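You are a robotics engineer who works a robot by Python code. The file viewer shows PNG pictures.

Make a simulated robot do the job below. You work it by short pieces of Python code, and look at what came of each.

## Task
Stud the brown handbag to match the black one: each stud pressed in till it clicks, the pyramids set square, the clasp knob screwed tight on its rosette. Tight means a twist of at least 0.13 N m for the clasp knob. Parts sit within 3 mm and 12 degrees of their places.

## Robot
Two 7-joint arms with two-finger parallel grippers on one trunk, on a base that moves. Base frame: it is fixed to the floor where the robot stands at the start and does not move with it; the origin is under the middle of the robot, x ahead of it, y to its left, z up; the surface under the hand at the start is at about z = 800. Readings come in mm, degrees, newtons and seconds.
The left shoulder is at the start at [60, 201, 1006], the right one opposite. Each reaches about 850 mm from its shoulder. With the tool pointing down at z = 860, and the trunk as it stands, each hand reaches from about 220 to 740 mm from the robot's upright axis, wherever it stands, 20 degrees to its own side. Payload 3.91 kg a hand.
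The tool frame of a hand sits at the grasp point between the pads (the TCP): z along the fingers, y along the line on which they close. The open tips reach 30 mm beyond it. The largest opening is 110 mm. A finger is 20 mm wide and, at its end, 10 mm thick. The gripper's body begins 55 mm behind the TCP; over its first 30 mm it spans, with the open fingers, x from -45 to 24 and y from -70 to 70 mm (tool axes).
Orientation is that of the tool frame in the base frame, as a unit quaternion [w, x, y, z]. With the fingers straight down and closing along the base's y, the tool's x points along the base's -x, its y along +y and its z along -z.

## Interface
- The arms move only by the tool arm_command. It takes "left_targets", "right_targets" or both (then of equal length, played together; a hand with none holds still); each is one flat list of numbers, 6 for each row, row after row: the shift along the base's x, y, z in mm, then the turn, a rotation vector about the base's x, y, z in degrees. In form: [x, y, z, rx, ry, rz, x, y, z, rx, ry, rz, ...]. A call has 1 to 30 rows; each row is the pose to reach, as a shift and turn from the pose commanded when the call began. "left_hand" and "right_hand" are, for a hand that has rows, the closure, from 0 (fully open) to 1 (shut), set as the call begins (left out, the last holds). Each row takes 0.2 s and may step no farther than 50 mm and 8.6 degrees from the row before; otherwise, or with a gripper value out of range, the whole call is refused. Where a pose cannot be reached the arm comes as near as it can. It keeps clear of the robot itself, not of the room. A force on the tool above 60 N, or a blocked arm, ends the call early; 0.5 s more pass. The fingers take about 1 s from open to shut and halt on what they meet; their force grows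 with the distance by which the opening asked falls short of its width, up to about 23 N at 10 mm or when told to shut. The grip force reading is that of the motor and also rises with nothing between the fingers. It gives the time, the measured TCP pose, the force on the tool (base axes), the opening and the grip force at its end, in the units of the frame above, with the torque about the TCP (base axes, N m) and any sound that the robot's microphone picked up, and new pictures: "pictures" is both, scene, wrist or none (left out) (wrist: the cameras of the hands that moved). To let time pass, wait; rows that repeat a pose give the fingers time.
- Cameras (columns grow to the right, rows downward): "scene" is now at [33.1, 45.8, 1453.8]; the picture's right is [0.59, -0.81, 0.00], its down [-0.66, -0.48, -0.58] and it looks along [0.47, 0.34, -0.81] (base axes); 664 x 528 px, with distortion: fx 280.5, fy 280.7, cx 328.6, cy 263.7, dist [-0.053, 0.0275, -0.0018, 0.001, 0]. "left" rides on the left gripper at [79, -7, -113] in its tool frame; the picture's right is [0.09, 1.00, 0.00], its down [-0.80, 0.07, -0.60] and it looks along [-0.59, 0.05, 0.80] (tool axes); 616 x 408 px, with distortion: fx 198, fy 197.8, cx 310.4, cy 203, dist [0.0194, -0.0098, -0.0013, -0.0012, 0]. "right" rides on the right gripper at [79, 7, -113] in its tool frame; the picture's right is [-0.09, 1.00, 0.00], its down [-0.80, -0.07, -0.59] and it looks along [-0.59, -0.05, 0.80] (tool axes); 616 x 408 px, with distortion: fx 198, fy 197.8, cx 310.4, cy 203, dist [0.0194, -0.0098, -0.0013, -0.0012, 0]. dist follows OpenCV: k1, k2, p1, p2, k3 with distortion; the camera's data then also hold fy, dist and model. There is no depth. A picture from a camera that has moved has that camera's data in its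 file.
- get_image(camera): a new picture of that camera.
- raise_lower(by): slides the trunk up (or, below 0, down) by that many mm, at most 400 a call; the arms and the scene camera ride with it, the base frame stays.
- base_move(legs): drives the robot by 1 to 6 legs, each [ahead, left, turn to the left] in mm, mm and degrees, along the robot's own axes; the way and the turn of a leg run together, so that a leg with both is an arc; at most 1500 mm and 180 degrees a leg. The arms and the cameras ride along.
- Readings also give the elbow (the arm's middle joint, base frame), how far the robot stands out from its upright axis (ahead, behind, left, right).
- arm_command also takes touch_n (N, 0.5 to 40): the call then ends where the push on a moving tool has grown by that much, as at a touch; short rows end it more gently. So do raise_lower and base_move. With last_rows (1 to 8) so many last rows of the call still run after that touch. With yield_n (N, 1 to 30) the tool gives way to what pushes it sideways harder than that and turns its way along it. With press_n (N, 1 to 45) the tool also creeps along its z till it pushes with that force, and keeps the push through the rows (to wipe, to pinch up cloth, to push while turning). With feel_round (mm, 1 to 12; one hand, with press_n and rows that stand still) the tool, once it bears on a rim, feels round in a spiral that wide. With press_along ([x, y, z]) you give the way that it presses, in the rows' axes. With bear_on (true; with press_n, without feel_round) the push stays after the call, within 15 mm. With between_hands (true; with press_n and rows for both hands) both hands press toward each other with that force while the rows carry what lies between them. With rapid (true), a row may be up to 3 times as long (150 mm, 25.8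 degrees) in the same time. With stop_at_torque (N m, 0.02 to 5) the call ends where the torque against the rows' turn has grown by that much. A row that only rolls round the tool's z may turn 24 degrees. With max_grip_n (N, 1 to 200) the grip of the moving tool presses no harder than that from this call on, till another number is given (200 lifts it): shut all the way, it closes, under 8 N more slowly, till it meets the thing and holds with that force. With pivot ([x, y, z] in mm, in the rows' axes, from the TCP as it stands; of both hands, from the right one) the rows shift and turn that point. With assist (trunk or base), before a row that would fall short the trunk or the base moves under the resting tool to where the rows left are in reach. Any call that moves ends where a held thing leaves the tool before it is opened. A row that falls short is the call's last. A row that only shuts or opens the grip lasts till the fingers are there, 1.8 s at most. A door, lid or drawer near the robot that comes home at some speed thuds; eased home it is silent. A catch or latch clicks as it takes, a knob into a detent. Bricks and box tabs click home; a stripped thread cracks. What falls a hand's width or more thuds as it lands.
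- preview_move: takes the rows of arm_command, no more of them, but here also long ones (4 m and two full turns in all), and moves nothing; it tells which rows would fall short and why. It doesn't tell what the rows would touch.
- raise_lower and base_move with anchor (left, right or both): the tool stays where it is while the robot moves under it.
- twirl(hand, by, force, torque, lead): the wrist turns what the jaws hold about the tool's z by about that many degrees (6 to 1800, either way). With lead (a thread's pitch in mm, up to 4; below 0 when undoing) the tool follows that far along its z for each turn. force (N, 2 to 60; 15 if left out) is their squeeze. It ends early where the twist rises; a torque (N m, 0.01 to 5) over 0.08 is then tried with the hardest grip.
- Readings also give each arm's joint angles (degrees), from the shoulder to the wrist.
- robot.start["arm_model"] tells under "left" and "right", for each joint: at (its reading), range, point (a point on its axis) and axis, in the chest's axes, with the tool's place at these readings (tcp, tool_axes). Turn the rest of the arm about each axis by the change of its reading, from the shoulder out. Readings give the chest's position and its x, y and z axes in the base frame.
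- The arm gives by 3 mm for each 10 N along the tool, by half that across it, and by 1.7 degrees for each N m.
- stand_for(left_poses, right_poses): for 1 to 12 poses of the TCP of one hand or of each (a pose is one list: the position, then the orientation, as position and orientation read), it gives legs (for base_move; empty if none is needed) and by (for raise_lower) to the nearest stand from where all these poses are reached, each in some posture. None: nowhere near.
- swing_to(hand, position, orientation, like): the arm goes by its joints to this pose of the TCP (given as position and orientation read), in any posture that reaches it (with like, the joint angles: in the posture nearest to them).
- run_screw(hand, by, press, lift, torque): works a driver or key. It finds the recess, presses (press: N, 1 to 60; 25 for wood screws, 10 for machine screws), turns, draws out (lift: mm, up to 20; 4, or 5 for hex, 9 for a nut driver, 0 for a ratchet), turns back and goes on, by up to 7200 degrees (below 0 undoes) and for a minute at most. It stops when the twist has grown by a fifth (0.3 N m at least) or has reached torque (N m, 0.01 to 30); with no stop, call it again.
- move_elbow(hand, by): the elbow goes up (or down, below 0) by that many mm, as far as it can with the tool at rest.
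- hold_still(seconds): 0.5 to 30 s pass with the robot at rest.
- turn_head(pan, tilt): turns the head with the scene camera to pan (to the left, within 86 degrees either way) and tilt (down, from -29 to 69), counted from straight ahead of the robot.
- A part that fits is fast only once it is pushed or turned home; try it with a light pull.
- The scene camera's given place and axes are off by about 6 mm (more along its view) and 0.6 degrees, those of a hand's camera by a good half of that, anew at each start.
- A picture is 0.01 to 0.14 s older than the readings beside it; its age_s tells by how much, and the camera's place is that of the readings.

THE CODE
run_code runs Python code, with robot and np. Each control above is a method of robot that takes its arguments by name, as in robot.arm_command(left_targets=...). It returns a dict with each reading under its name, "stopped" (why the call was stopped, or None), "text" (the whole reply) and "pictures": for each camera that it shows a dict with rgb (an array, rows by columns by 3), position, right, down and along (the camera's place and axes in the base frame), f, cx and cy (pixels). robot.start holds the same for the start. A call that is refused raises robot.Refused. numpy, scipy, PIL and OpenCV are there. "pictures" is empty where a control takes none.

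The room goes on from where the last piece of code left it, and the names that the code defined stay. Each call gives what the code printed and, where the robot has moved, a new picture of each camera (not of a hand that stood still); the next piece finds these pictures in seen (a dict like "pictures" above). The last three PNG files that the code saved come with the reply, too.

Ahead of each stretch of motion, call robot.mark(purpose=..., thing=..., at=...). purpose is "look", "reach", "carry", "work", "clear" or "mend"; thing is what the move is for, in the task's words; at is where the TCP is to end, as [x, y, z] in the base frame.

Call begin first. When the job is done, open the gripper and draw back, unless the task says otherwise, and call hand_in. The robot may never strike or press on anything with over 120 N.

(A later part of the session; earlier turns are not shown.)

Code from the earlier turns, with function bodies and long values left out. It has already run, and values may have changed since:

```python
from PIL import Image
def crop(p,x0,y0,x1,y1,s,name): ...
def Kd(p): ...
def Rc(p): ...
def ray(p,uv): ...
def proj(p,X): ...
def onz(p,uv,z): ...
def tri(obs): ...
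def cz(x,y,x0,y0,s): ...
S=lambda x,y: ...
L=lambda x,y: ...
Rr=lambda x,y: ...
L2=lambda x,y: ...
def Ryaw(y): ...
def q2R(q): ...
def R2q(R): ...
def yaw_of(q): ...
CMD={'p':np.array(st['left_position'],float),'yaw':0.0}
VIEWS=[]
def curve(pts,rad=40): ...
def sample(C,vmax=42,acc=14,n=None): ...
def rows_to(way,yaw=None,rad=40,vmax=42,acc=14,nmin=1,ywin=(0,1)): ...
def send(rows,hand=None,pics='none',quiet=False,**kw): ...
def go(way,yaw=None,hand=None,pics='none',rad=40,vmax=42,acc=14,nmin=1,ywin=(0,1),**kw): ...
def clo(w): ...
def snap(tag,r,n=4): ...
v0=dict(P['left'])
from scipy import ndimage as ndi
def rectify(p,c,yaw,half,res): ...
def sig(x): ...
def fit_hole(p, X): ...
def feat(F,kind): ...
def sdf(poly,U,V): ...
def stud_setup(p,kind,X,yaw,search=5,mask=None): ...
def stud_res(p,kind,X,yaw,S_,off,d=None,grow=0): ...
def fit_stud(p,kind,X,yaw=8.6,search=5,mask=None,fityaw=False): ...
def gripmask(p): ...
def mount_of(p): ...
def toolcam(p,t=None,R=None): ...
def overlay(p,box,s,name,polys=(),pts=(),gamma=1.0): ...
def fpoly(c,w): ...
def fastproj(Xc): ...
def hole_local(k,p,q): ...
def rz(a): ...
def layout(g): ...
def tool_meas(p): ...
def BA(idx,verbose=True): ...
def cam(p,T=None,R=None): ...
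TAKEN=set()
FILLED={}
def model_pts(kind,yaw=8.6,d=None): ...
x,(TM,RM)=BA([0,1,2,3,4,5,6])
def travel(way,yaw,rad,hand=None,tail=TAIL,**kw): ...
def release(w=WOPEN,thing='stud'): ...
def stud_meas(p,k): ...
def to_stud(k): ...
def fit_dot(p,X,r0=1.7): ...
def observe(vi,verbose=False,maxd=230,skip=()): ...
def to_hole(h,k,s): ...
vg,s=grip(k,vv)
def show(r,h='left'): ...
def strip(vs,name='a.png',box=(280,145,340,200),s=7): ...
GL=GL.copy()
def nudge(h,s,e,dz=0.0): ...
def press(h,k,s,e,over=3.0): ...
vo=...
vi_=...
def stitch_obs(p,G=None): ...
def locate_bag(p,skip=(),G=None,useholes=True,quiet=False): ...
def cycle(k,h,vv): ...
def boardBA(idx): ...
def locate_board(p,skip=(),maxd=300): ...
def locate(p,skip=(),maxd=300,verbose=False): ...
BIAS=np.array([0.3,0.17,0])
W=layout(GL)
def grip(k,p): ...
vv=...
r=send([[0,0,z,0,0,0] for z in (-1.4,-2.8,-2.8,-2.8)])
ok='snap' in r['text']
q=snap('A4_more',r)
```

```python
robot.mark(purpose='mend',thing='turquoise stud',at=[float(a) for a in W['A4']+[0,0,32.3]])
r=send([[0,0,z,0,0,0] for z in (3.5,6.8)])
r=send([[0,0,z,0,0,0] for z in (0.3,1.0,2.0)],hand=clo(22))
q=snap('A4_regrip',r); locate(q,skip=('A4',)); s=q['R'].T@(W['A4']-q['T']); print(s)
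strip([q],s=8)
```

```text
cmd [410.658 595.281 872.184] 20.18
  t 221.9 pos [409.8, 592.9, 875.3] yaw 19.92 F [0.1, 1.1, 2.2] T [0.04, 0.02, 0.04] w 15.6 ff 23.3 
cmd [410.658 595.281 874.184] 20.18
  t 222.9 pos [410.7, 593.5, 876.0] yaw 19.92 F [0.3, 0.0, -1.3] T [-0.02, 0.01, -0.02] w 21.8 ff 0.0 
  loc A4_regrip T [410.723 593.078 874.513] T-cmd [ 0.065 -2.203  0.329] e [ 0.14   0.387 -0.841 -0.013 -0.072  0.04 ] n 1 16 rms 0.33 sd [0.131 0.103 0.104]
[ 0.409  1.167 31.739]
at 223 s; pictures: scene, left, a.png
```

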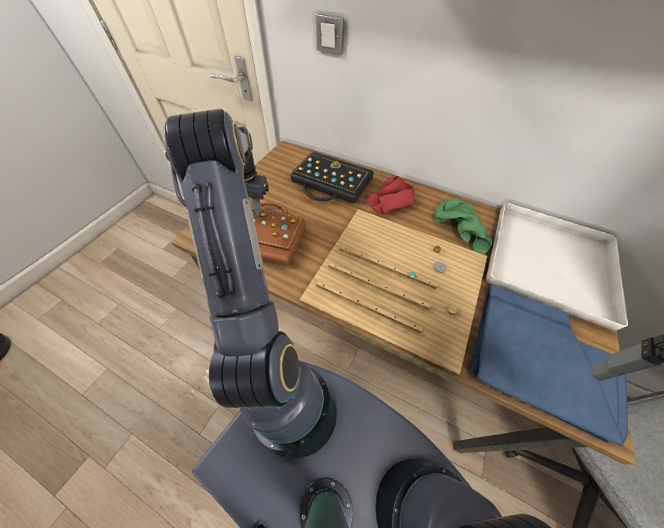

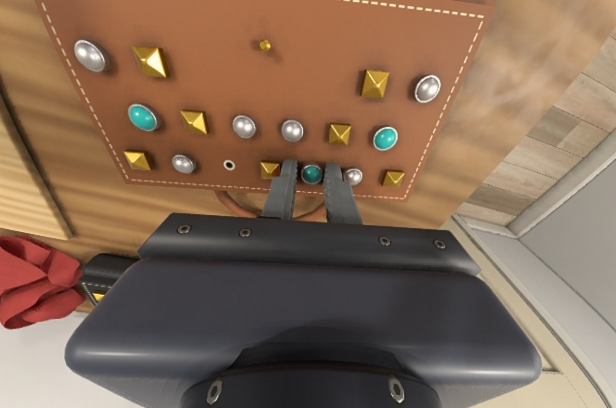

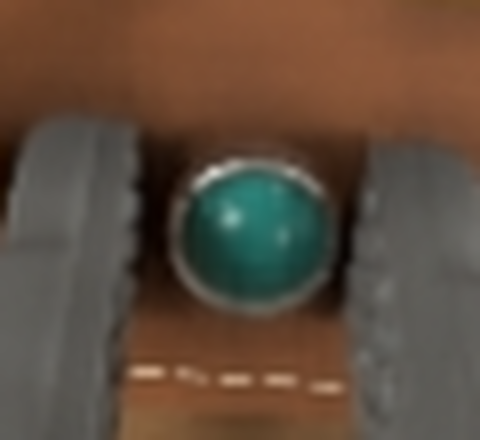

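```python
r=send([[-0.2,0.7,0.8,0,0,0]])
r=send([[0,0,0,0,0,0]],hand=1.0)
q=snap('A4_regrip2',r); locate(q,skip=('A4',)); s=q['R'].T@(W['A4']-q['T']); print(s)
robot.mark(purpose='work',thing='turquoise stud',at=[float(a) for a in W['A4']+[0,0,s[2]]])
r=send([[0,0,z,0,0,0] for z in (-1.6,-3.2,-4.6,-5.6)])
ok='snap' in r['text']; print(ok)
if ok: FILLED['A4']='T'
q2=snap('A4_in2',r); locate(q2,skip=('A4',)); print(q2['T']+q2['R']@s-W['A4'])
strip([q,q2],s=8)
```

```text
cmd [410.458 595.981 874.984] 20.18
  t 223.3 pos [410.1, 593.8, 875.0] yaw 19.92 F [0.0, -0.1, -0.1] T [-0.02, 0.03, -0.01] w 21.8 ff 0.0 
cmd [410.458 595.981 874.984] 20.18
  t 224.1 pos [410.1, 594.0, 875.2] yaw 19.92 F [-0.7, 0.7, 0.9] T [0.01, -0.04, -0.02] w 15.6 ff 23.5 
  loc A4_regrip2 T [410.512 593.598 876.223] T-cmd [ 0.054 -2.383  1.239] e [ 0.677  0.624  0.278 -0.039 -0.041  0.133] n 1 17 rms 0.34 sd [0.13  0.105 0.105]
[ 0.4    0.574 33.448]
cmd [410.458 595.981 869.384] 20.18
  t 225.2 pos [410.1, 593.7, 874.5] yaw 19.92 F [1.4, 1.2, 9.4] T [-0.01, -0.03, 0.0] w 15.6 ff 23.0 ['heard: snap']
True
  loc A4_in2 T [410.215 594.036 875.127] T-cmd [-0.242 -1.944  5.743] e [ 0.691  0.208  0.278 -0.15  -0.029  0.11 ] n 1 17 rms 0.39 sd [0.131 0.118 0.112]
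[-0.163  0.494 -1.097]
at 225 s; pictures: scene, left, a.png
```

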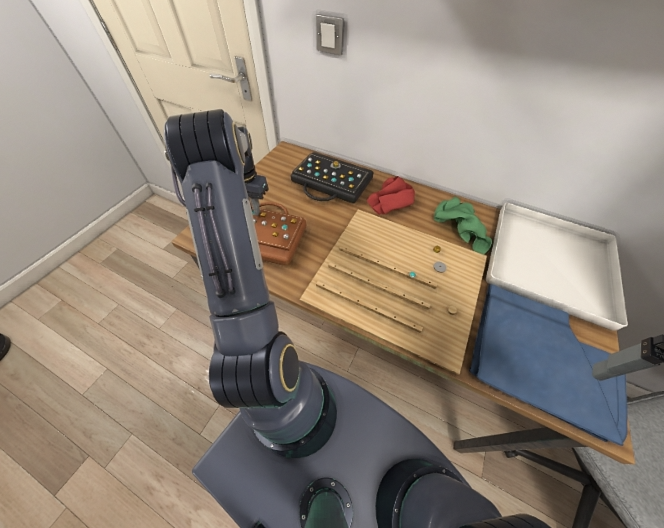

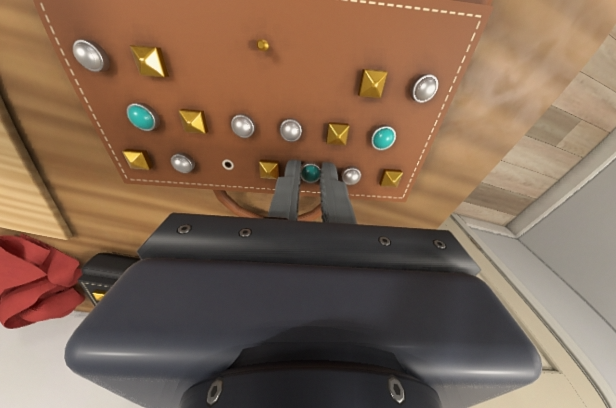

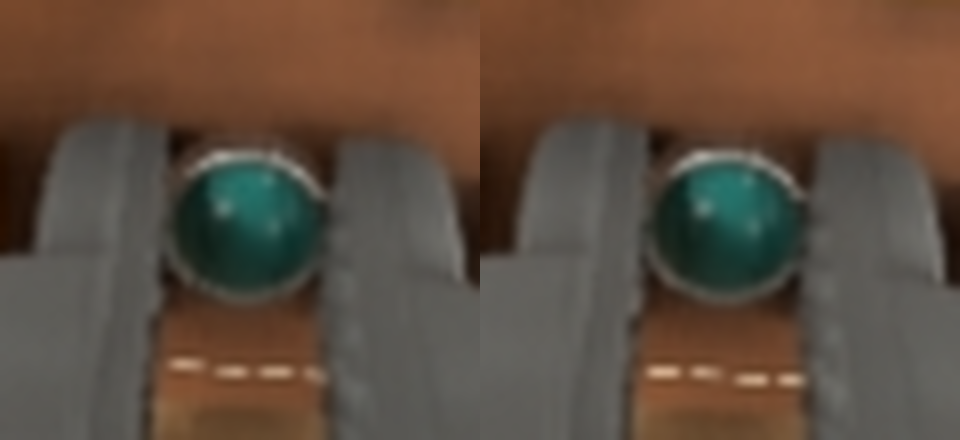

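```python
ZG=32.3; OFFB=np.array([-0.1,-1.5,0.9]); OFFS=np.array([-1.1,-2.3,0.7])
def grip(k,p):
    s=p['R'].T@(W[k]-p['T']); d=W[k]+[0,0,ZG]-p['T']
    if not(31.6<s[2]<33.2) or abs(s[1])>1.2 or abs(s[0])>1.8:
        print('  trim',d*0.8); send([list(d*0.8)+[0,0,0]],quiet=True)
    r=send([[0,0,0,0,0,0]],hand=1.0)
    q=snap(k+'_grip',r); locate(q,skip=(k,),maxd=300)
    s=q['R'].T@(W[k]-q['T']); print('  held at',s); TAKEN.add(k)
    assert 11.5<r['left_width']<17.5 and r['left_finger_force']>18
    s[1]=0; return q,s
press.__defaults__=(3.8,)
release(thing='turquoise stud'); vv=to_stud('s21')
ok=cycle('s21','A2',vv)
print(ok,len(FILLED))
```

```text
cmd [505.893  97.159 851.504] 8.33
  t 231.7 pos [505.3, 96.7, 852.8] yaw 8.49 F [0.9, 0.5, -0.3] T [0.01, 0.04, 0.01] w 23.4 ff 0.0 
  loc s21_at T [504.688  95.204 851.875] T-cmd [-1.205 -1.955  0.371] e [ 0.179 -0.162 -0.852 -0.058 -0.003  0.019] n 10 rms 0.53 sd [0.059 0.059 0.123]
  stud seen - lattice [0.411 0.338 0.   ] corr 0.73 grow 1.68 yaw 8.3
  stud in tool [-0.    -0.458 32.27 ]
cmd [505.893  97.159 851.504] 8.33
  t 232.3 pos [504.9, 95.6, 852.9] yaw 8.49 F [-0.3, -0.4, 1.0] T [0.0, 0.01, -0.01] w 15.6 ff 22.8 
  loc s21_grip T [503.895  94.889 852.359] T-cmd [-1.998 -2.27   0.856] e [-0.107  0.194 -0.585 -0.024 -0.013  0.053] n 10 rms 0.53 sd [0.06  0.059 0.123]
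  held at [-0.851 -0.307 32.755]
cmd [432.016 533.216 883.533] 20.18
  t 237.2 pos [431.7, 532.2, 884.2] yaw 20.04 F [-0.2, 0.7, 0.1] T [0.01, 0.01, -0.01] w 15.6 ff 23.3 
  loc A2_over T [432.042 531.735 883.825] T-cmd [ 0.027 -1.481  0.292] e [ 0.525  0.026  0.231  0.025 -0.03   0.164] n 0 20 rms 0.26 sd [0.167 0.158 0.144]
  pin tip rel hole [0.065 0.202 1.792]
cmd [431.76  532.956 871.441] 20.18
  t 239.3 pos [431.5, 532.1, 875.7] yaw 20.04 F [-1.3, 1.1, 5.1] T [0.05, 0.04, 0.0] w 15.3 ff 23.3 ['heard: snap']
  loc A2_in T [431.468 531.713 875.389] T-cmd [-0.292 -1.243  3.948] e [-0.072  0.608  0.065  0.128 -0.018  0.063] n 0 19 rms 0.50 sd [0.184 0.17  0.157]
  head rel hole [-0.369  0.071 -0.141] snap True
True 17
at 239 s; pictures: scene, left, a.png
```

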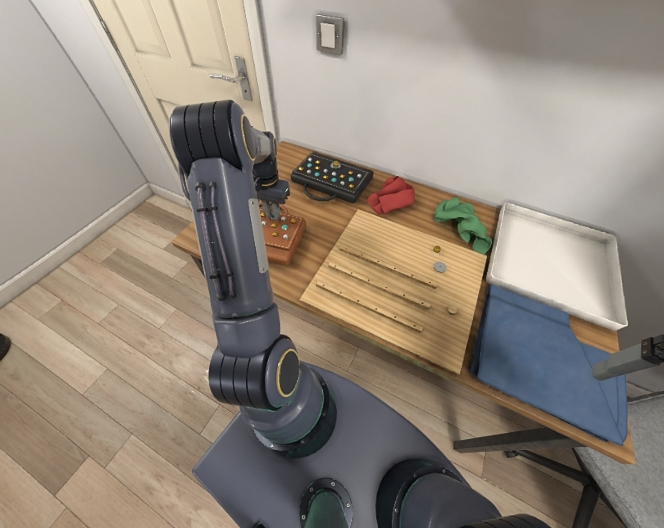

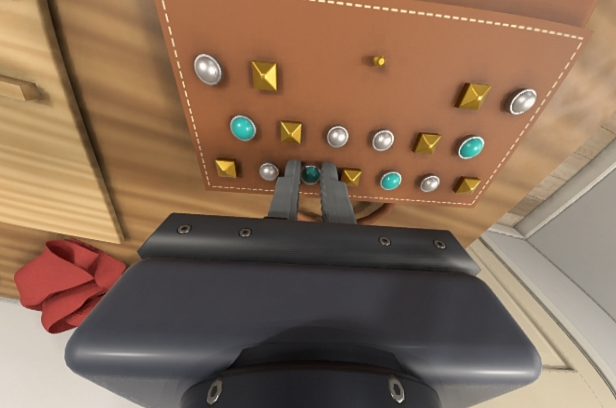

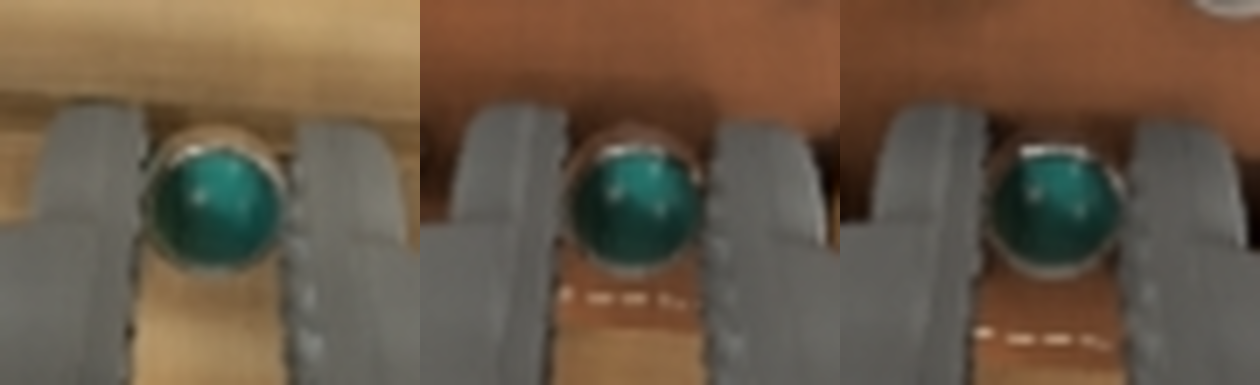

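```python
ROS=np.array([575,47,812.]); KN=np.array([640,95,820.])
def VT(t): return [p for p in VIEWS if p['tag']==t][-1]
tiles=[]
for t in ('start','s15_at','s14_at','s25_at','s24_at','s23_at'):
    p=VT(t); c=cam(p); uv=proj(c,ROS)[0]; x0=int(np.clip(uv[0]-32,0,616-80)); y0=int(uv[1]-20); print(t,uv,(x0,y0))
    tiles.append(overlay(p,(x0,y0,x0+80,y0+80),6,None,pts=[uv]))
Image.fromarray(np.vstack([np.hstack(tiles[:3]),np.hstack(tiles[3:])])).save('a.png')
POST=GL[:3]+rz(GL[3])@[-45,0,0]; tiles=[]
for t in ('C0_in','B0_in','A0_in','B5_in','C3_in','B2_in'):
    p=VT(t); c=cam(p); uv=proj(c,POST)[0]; x0=int(uv[0]-20); y0=int(uv[1]-15)
    tiles.append(overlay(p,(x0,y0,x0+40,y0+35),11,None,pts=proj(c,POST+np.array([[0,0,z] for z in (0,5,10,15)]))))
Image.fromarray(np.vstack([np.hstack(tiles[:3]),np.hstack(tiles[3:])])).save('b.png')
sc=dict(robot.get_image(camera='scene')['pictures']['scene']); sc['F']=np.mean([robot.get_image(camera='scene')['pictures']['scene']['rgb'] for i in range(10)],0)
overlay(sc,(410,235,470,325),11,'c.png');
```

```text
start [140.093 204.747] (108, 184)
s15_at [ 82.155 253.438] (50, 233)
s14_at [127.045 255.061] (95, 235)
s25_at [ 38.877 207.52 ] (6, 187)
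s24_at [ 92.74  209.306] (60, 189)
s23_at [143.734 211.646] (111, 191)
at 239 s; pictures: a.png, b.png, c.png
```

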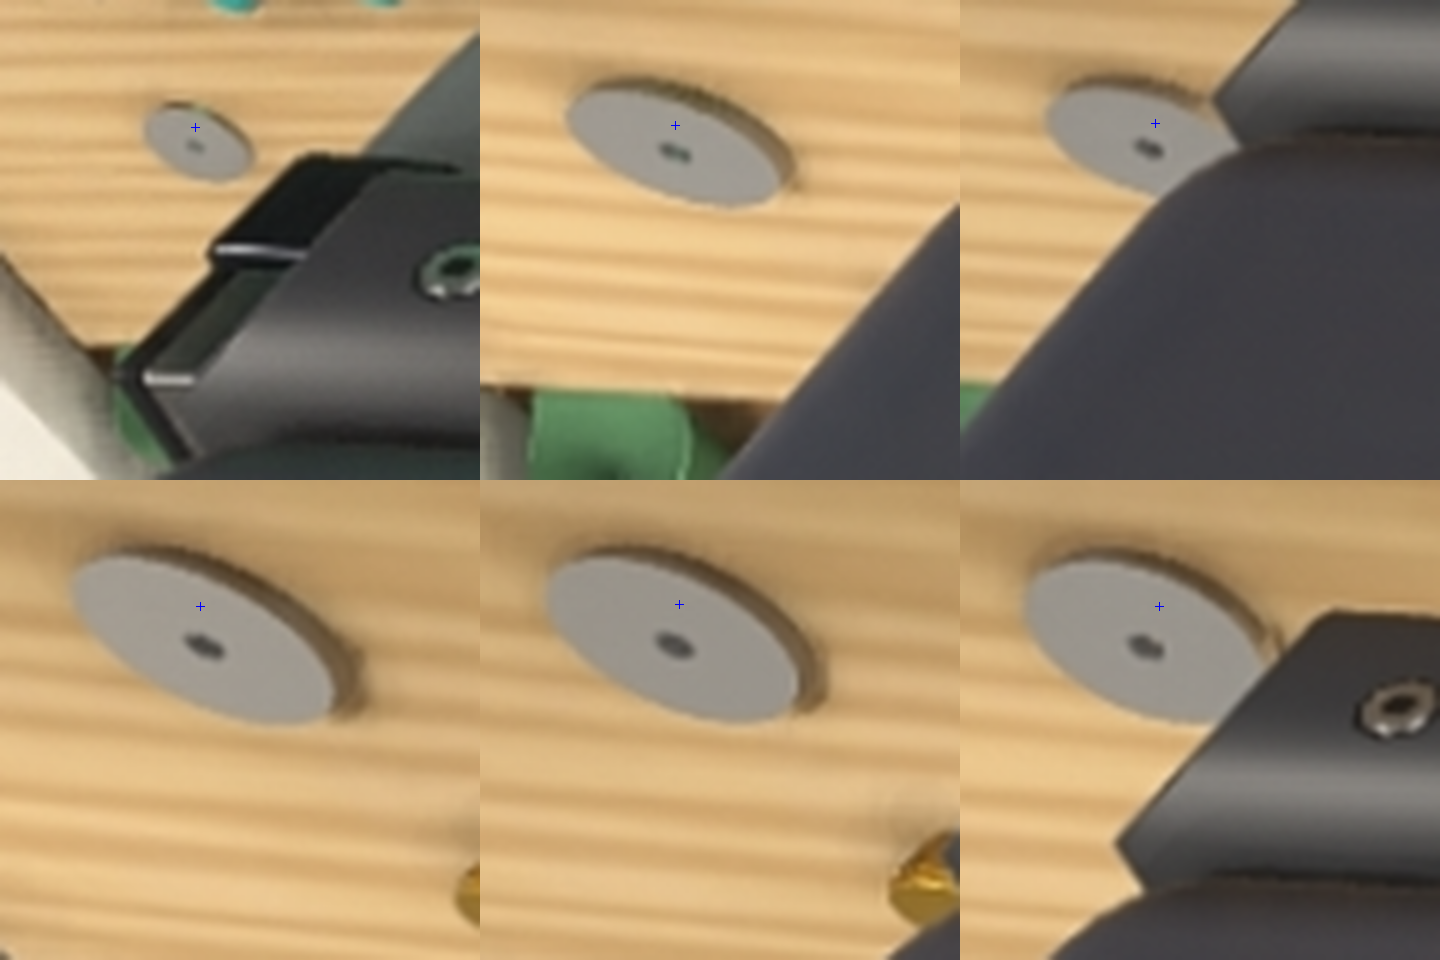

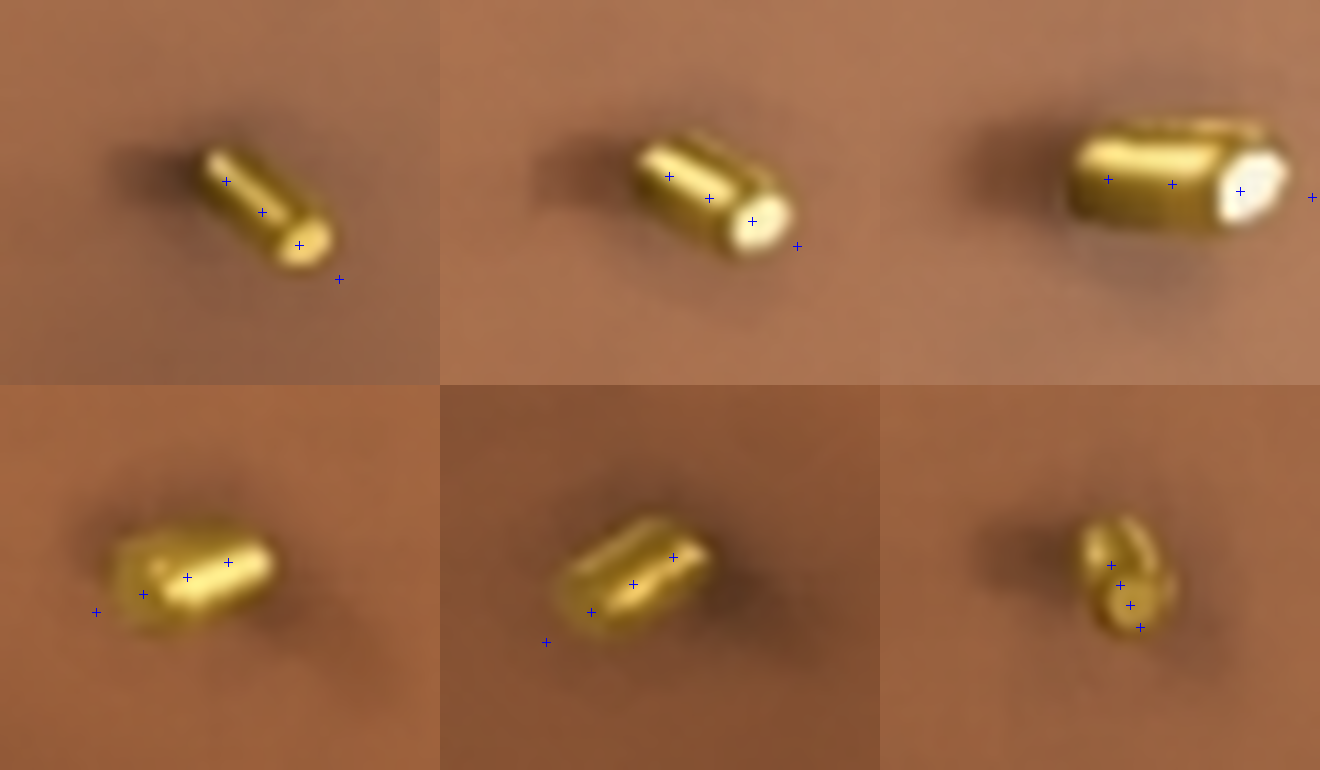

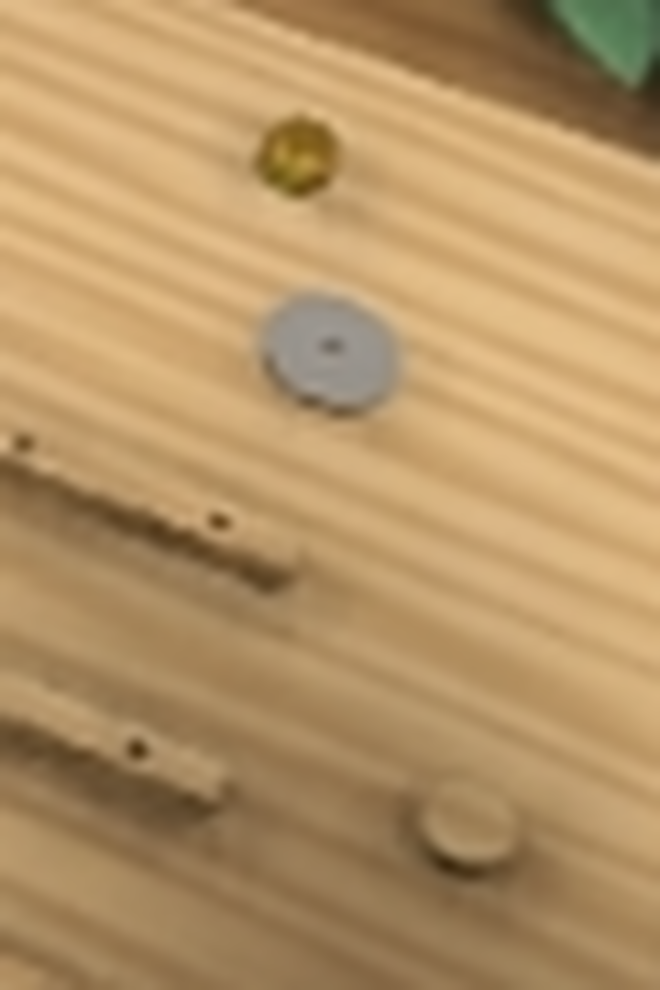

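```python
ro=[('start',(108,184),(196,147)),('s15_at',(50,233),(195,152)),('s14_at',(95,235),(189,148)),('s25_at',(6,187),(203,166)),('s24_at',(60,189),(194,166)),('s23_at',(111,191),(185,167))]
for t in ('s15_at','s14_at'): locate_board(VT(t),(t[:3],))
X,res_=tri([(cam(VT(t)),cz(*px,*o,6)) for t,o,px in ro]); print('rosette top',X,res_); ROS=X
# outline of the top face
for t in ('s25_at','s24_at','s15_at'):
    c=cam(VT(t)); im,A,B,ex,ey=rectify(c,ROS,0,26,0.2); m=feat(im,'S')>-0.14; m=ndi.binary_fill_holes(m); lab,n=ndi.label(m); m=lab==lab[130,130]
    print(t,'dia',2*np.sqrt(m.sum()*0.04/np.pi),'centre',B[m].mean(),A[m].mean())
c=cam(VT('s24_at')); t_=np.linspace(0,2*np.pi,60)
circ=lambda C,r_:np.array(C)+np.c_[r_*np.cos(t_),r_*np.sin(t_),0*t_]
overlay(VT('s24_at'),(60,190,130,240),16,'a.png',[proj(c,circ(ROS+[0,0,-z],17)) for z in (0,2,4)])
# post
obs=[]
for t,px in (('C0_in',(304,243)),('B0_in',(321,222)),('A0_in',(371,186)),('B2_in',(253,217))):
    p=VT(t); uv=proj(cam(p),POST)[0]; x0=int(uv[0]-20); y0=int(uv[1]-15); u=cz(*px,x0,y0,11)
    locate_bag(p,(t[:2],),quiet=True); obs.append((cam(p),u))
p=VT('A2_in'); overlay(p,(358,41,398,81),16,'b.png',pts=proj(cam(p),[POST,POST+[0,0,11]]))
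X,res_=tri(obs); print('post top local',rz(GL[3]).T@(X-GL[:3]),res_)
# board corner
p1,p2=VT('s05_high'),VT('s05_low')
overlay(p1,(335,65,375,105),12,None)
Image.fromarray(np.hstack([overlay(p1,(335,65,375,105),10,None),overlay(p2,(345,70,385,110),10,None),overlay(v0,(220,30,260,70),10,None)])).save('c.png')
```

```text
loc s15_at T [406.675 282.075 851.18 ] T-cmd [-0.227 -2.403  0.376] e [ 0.404 -0.138  0.035 -0.06  -0.121  0.022] n 3 rms 0.79 sd [0.09  0.102 0.309]
  loc s14_at T [414.284 231.736 852.145] T-cmd [ 0.193 -3.296  0.941] e [-0.226 -0.55  -0.443 -0.042  0.118  0.018] n 7 rms 0.59 sd [0.056 0.069 0.133]
rosette top [584.941  42.826 811.914] [array([-0.2, -0. ]), array([-0.,  0.]), array([-0.1,  0. ]), array([0.2, 0.2]), array([ 0.2, -0.1]), array([ 0.3, -0.1])]
s25_at dia 35.54448108286021 centre -0.9590518805175946 0.5527875196517127
s24_at dia 35.60103330538554 centre -0.5633689624688568 0.223812585389377
s15_at dia 35.589586947624724 centre -0.8360032167269789 0.4899638118214732
post top local [-45.029   0.177  10.406] [array([0.2, 0.1]), array([-0.2,  0.1]), array([-0.1, -0.1]), array([ 0.1, -0. ])]
at 239 s; pictures: a.png, b.png, c.png
```

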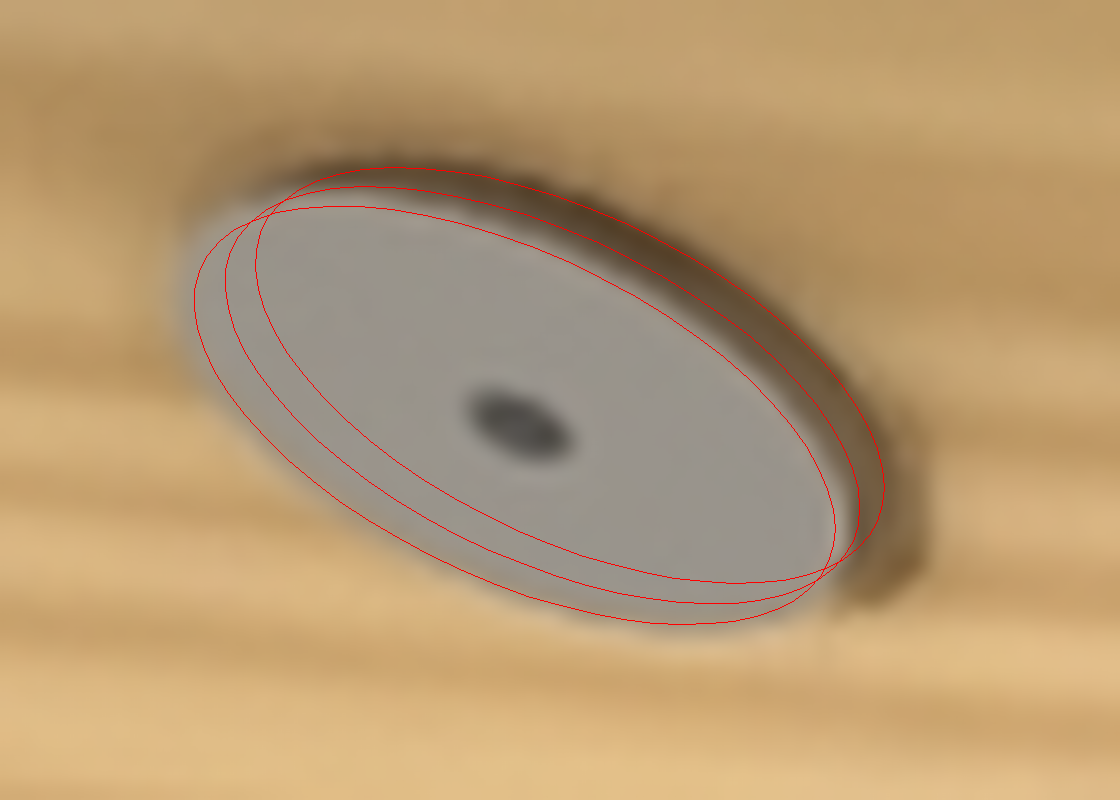

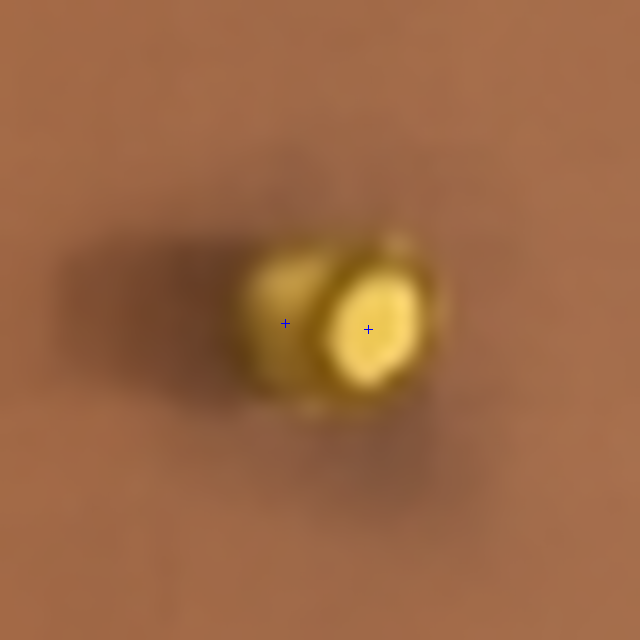

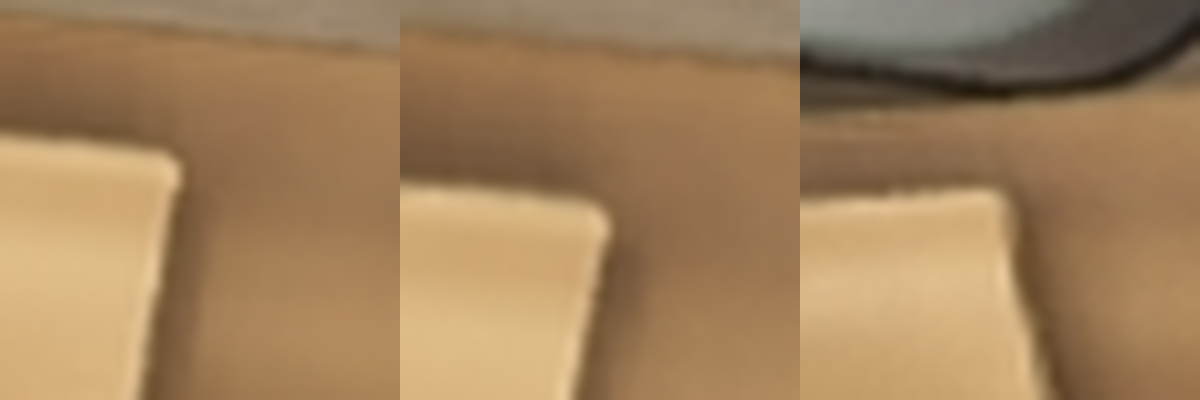

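```python
PL=np.array([-45.03,0.1,0]); POST=GL[:3]+rz(GL[3])@PL
print('knob rough',onz(cam(VT('s24_at')),cz(922-480,893-480,60,189,6),826),onz(sc,cz(298,157,410,235,11),822),onz(sc,cz(330,346,410,235,11),812))
release(thing='turquoise stud')
OFFS=np.array([-1.5,-2.3,0.7])
tgt=ROS+[0,0,31+32]-OFFS; p=CMD['p'].copy()
rows=rows_to([[p[0],p[1],910],[tgt[0],tgt[1],900],tgt],GL[3],rad=[25,20])
print(robot.preview_move(left_targets=[float(a) for a in rows.ravel()])['text'])
robot.mark(purpose='reach',thing='rosette',at=[float(a) for a in ROS+[0,0,28.5]])
r=travel([[p[0],p[1],910],[tgt[0],tgt[1],905],tgt],GL[3],[25,20],tail=np.array([4,2.]))
vr=snap('ros_high',r); locate(vr)
overlay(vr,(260,120,400,235),9,'a.png',pts=proj(cam(vr),[ROS]));
```

```text
knob rough [[623.922  79.814 826.   ]] [[623.874  87.069 822.   ]] [[580.032  56.09  812.   ]]
every row is in reach
cmd [586.441  45.126 874.214] 20.18
  t 245.3 pos [585.4, 44.5, 875.5] yaw 20.04 F [0.7, -0.2, -0.1] T [-0.01, -0.01, 0.05] w 23.2 ff 0.0 
  loc ros_high T [584.919  43.208 874.924] T-cmd [-1.522 -1.917  0.71 ] e [-0.694 -0.63  -0.182 -0.073 -0.002 -0.016] n 6 rms 0.30 sd [0.115 0.12  0.324]
at 245 s; pictures: scene, left, a.png
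```

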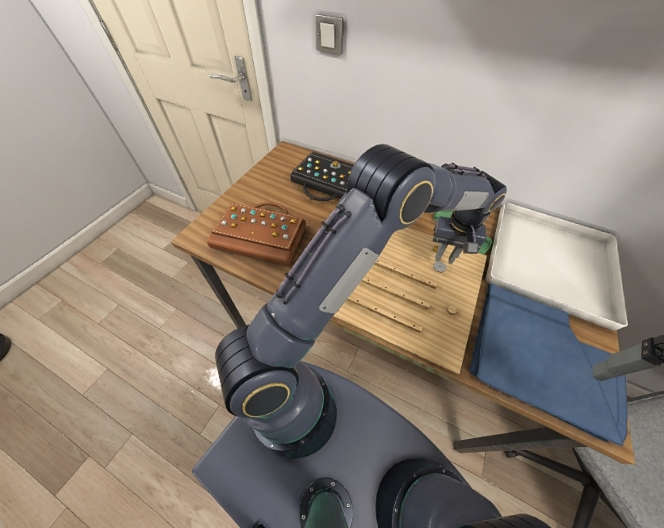

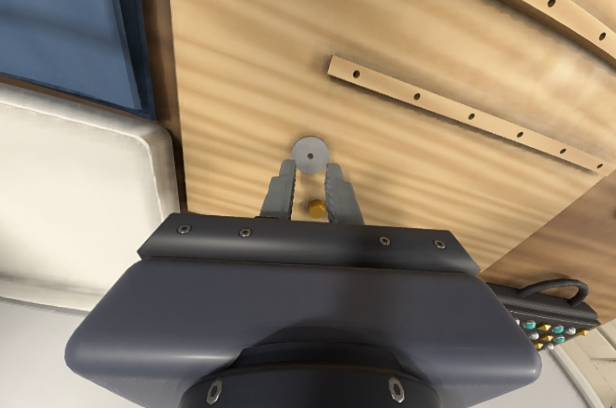

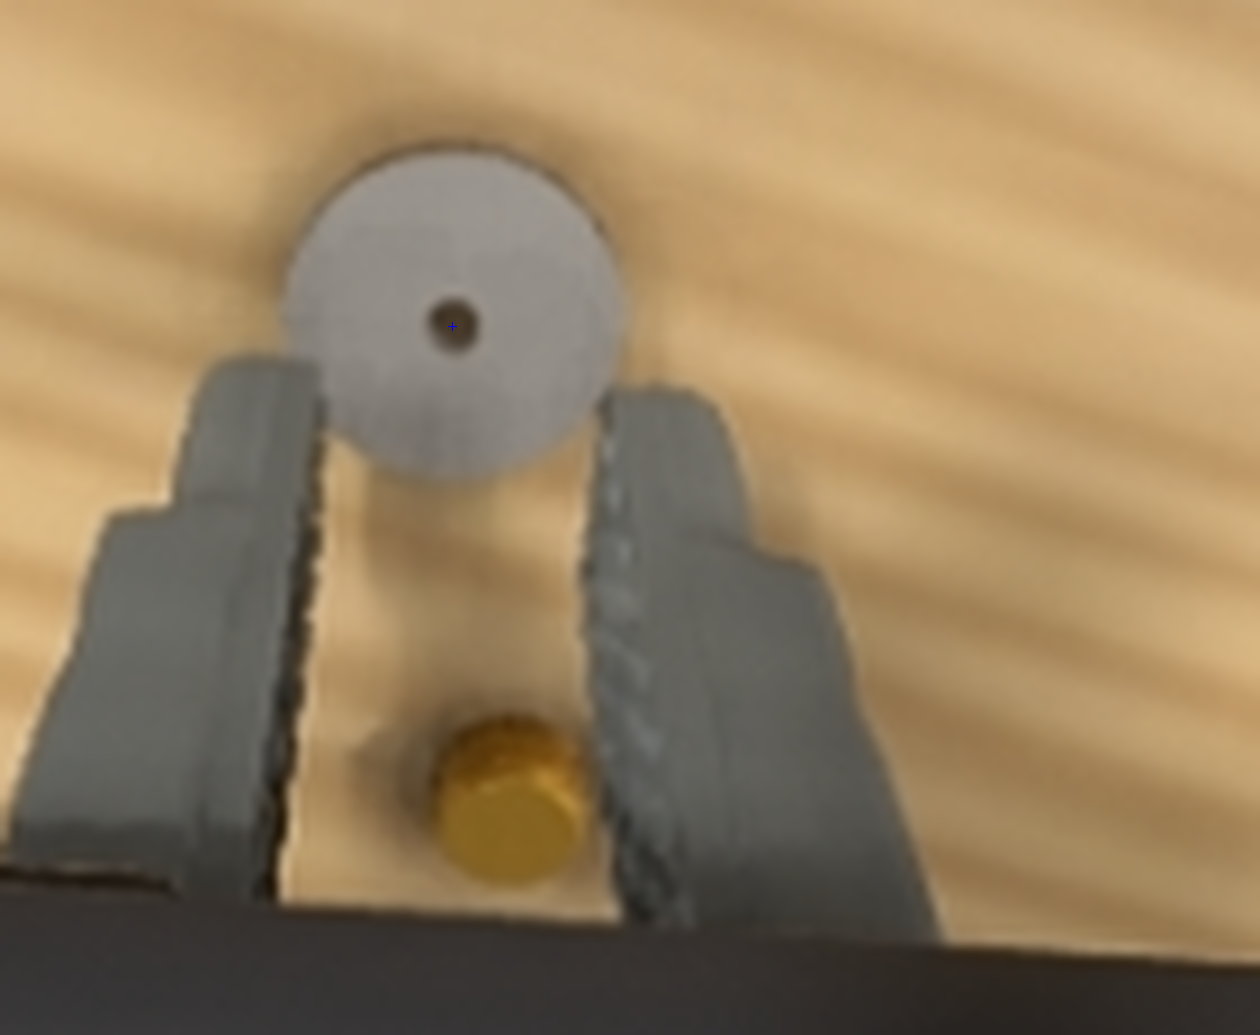

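```python
kt,res_=tri([(cam(vr),cz(510,835,260,120,9)),(cam(VT('s24_at')),cz(922-480,897-480,60,189,6))]); print('knob top',kt,res_)
d=ROS-vr['T']; print(d)
zs=[-8,-16,-23,-28,-31]+list(np.arange(-32,-39,-0.8))
r=send([[d[0],d[1],z,0,0,0] for z in zs],hand=clo(48),touch_n=2.0)
vr2=snap('ros_touch',r); locate(vr2)
CMD['p'][2]=vr2['T'][2]-1.3
c=cam(vr2); uv,qq,rad=fit_dot(c,ROS,2.8); X=onz(c,uv,ROS[2])[0]; print('hole seen',X,qq,rad,'in tool',vr2['R'].T@(X-vr2['T']))
overlay(vr2,(260,130,360,220),10,'a.png',pts=proj(c,[ROS]));
```

```text
knob top [635.592  73.83  821.019] [array([-0.1, -1.6]), array([0.2, 1.5])]
[  0.022  -0.383 -63.01 ]
cmd [586.462  44.743 835.814] 20.18
  t 248.8 pos [586.1, 43.3, 839.8] yaw 20.04 F [0.4, 0.0, 0.1] T [-0.05, -0.08, 0.0] w 47.7 ff 0.0 ["stopped in row 14 (left hand): the force on the tool changed by as much as was asked; the commanded pose now lies on the row's line, as far along as the tool got"]
  loc ros_touch T [585.194  42.184 838.783] T-cmd [-1.268 -2.559  2.968] e [-0.907 -0.483 -0.393 -0.047 -0.014 -0.076] n 4 rms 0.35 sd [0.07  0.129 0.302]
hole seen [584.773  42.736 811.914] 0.13471862247951288 [2.775] in tool [ 0.186  0.663 26.868]
at 249 s; pictures: scene, left, a.png
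```

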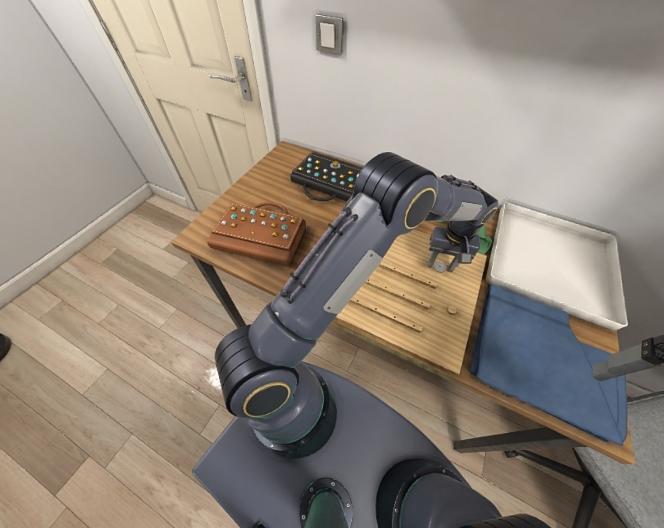

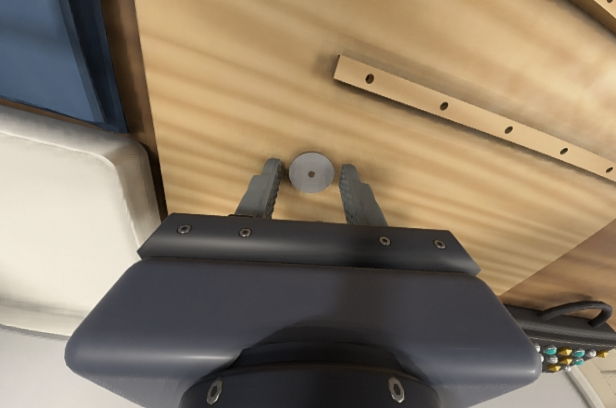

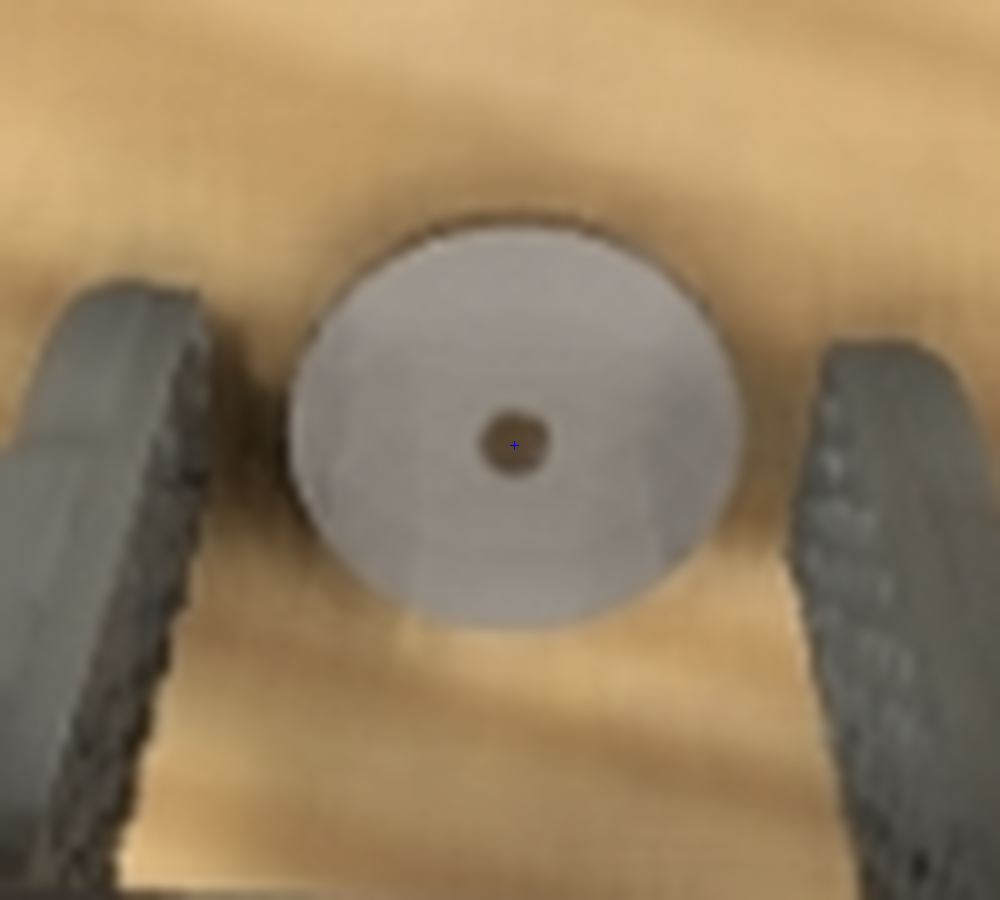

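```python
r=send([[-0.2,0.5,0.6,0,0,0]])
r=send([[0,0,0,0,0,0]],hand=1.0)
vr3=snap('ros_grip',r); locate(vr3)
def ros_in_hand(p,zt):
    c=toolcam(p,TM,RM); uv,qq,rad=fit_dot(c,np.array([0,0,zt]),2.8); X=onz(c,uv,zt)[0]
    print('  rosette hole in tool',X,round(qq,2),rad); return X
zt=vr3['T'][2]-ROS[2]; sr=ros_in_hand(vr3,zt)
overlay(vr3,(260,130,360,220),10,'a.png');
```

```text
cmd [586.262  45.243 838.083] 20.18
  t 249.3 pos [586.1, 44.5, 840.8] yaw 20.04 F [1.4, 0.0, -0.7] T [0.01, -0.01, 0.01] w 47.5 ff 0.0 
cmd [586.262  45.243 838.083] 20.18
  t 250.2 pos [586.5, 44.9, 841.1] yaw 20.15 F [0.0, 0.8, -1.1] T [0.0, -0.01, 0.02] w 34.6 ff 22.9 
  loc ros_grip T [585.269  43.58  839.451] T-cmd [-0.993 -1.663  1.369] e [-1.088 -0.196 -0.682 -0.047 -0.022 -0.042] n 4 rms 0.38 sd [0.07  0.128 0.308]
  rosette hole in tool [-0.071 -0.037 27.537] 0.11 [2.862]
at 250 s; pictures: scene, left, a.png
```

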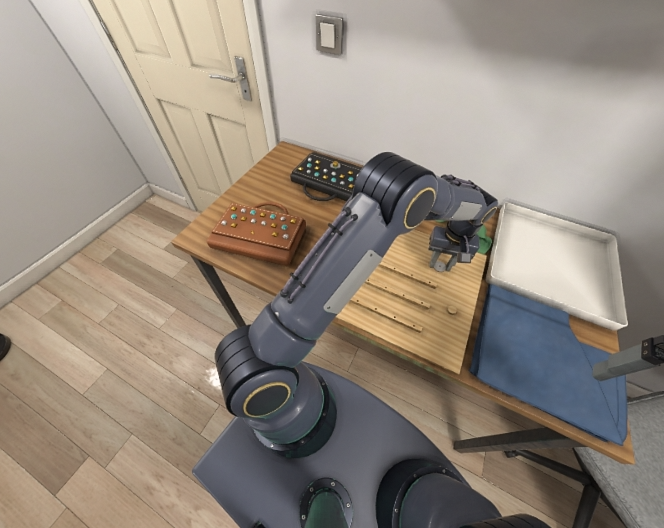

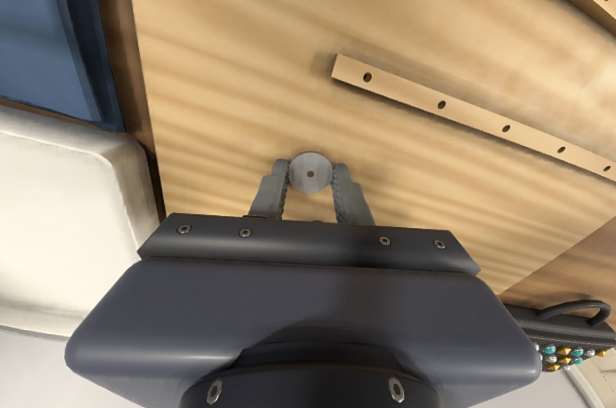

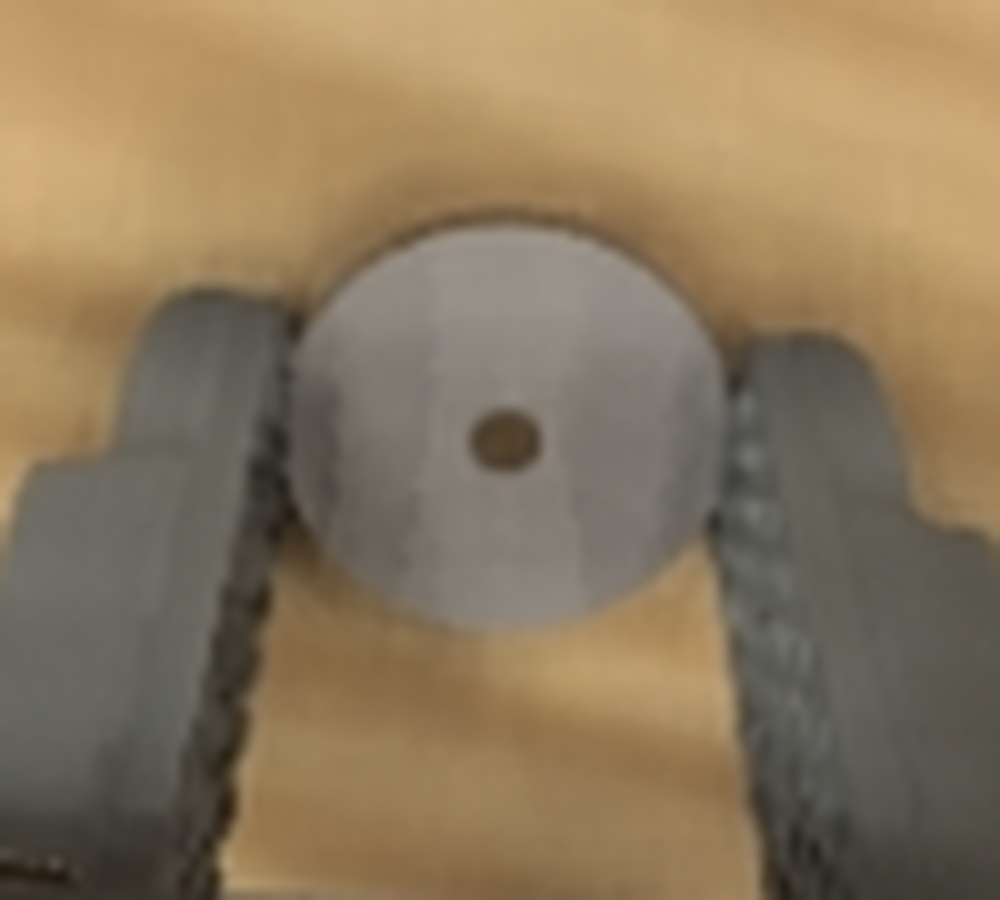

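```python
sr=np.array([-0.07,0,31.6]); OFFB=np.array([-0.3,-1.3,1.0])
Rt=Ryaw(GL[3]).as_matrix(); tgt=POST-Rt@sr+[0,0,10.6+2.8]-OFFB; p=CMD['p'].copy()
robot.mark(purpose='carry',thing='rosette',at=[float(a) for a in POST-Rt@sr])
r=travel([[p[0],p[1],905],[tgt[0],tgt[1],915],tgt],GL[3],[42,18])
vo=snap('post_over',r); locate(vo)
X=ros_in_hand(vo,zt); sr[:2]=X[:2]
e=vo['T']+vo['R']@sr-POST-[0,0,10.6]; print('rosette underside rel post top',e,e+BIAS)
overlay(vo,(260,130,360,220),10,'a.png',pts=proj(cam(vo),[POST+[0,0,10.5]]));
```

```text
cmd [349.149 537.849 886.778] 20.18
  t 255.4 pos [347.4, 536.3, 889.2] yaw 20.15 F [-0.1, 0.9, 0.0] T [0.01, 0.0, 0.01] w 34.6 ff 23.3 
  loc post_over T [349.191 536.375 888.822] T-cmd [ 0.043 -1.474  2.044] e [ 2.002  0.81  -0.205  0.007 -0.023  0.094] n 0 15 rms 0.23 sd [0.125 0.233 0.116]
  rosette hole in tool [-0.008 -0.027 27.537] 0.13 [2.73]
rosette underside rel post top [ 0.184 -0.195  3.844] [ 0.484 -0.025  3.844]
at 255 s; pictures: scene, left, a.png
```

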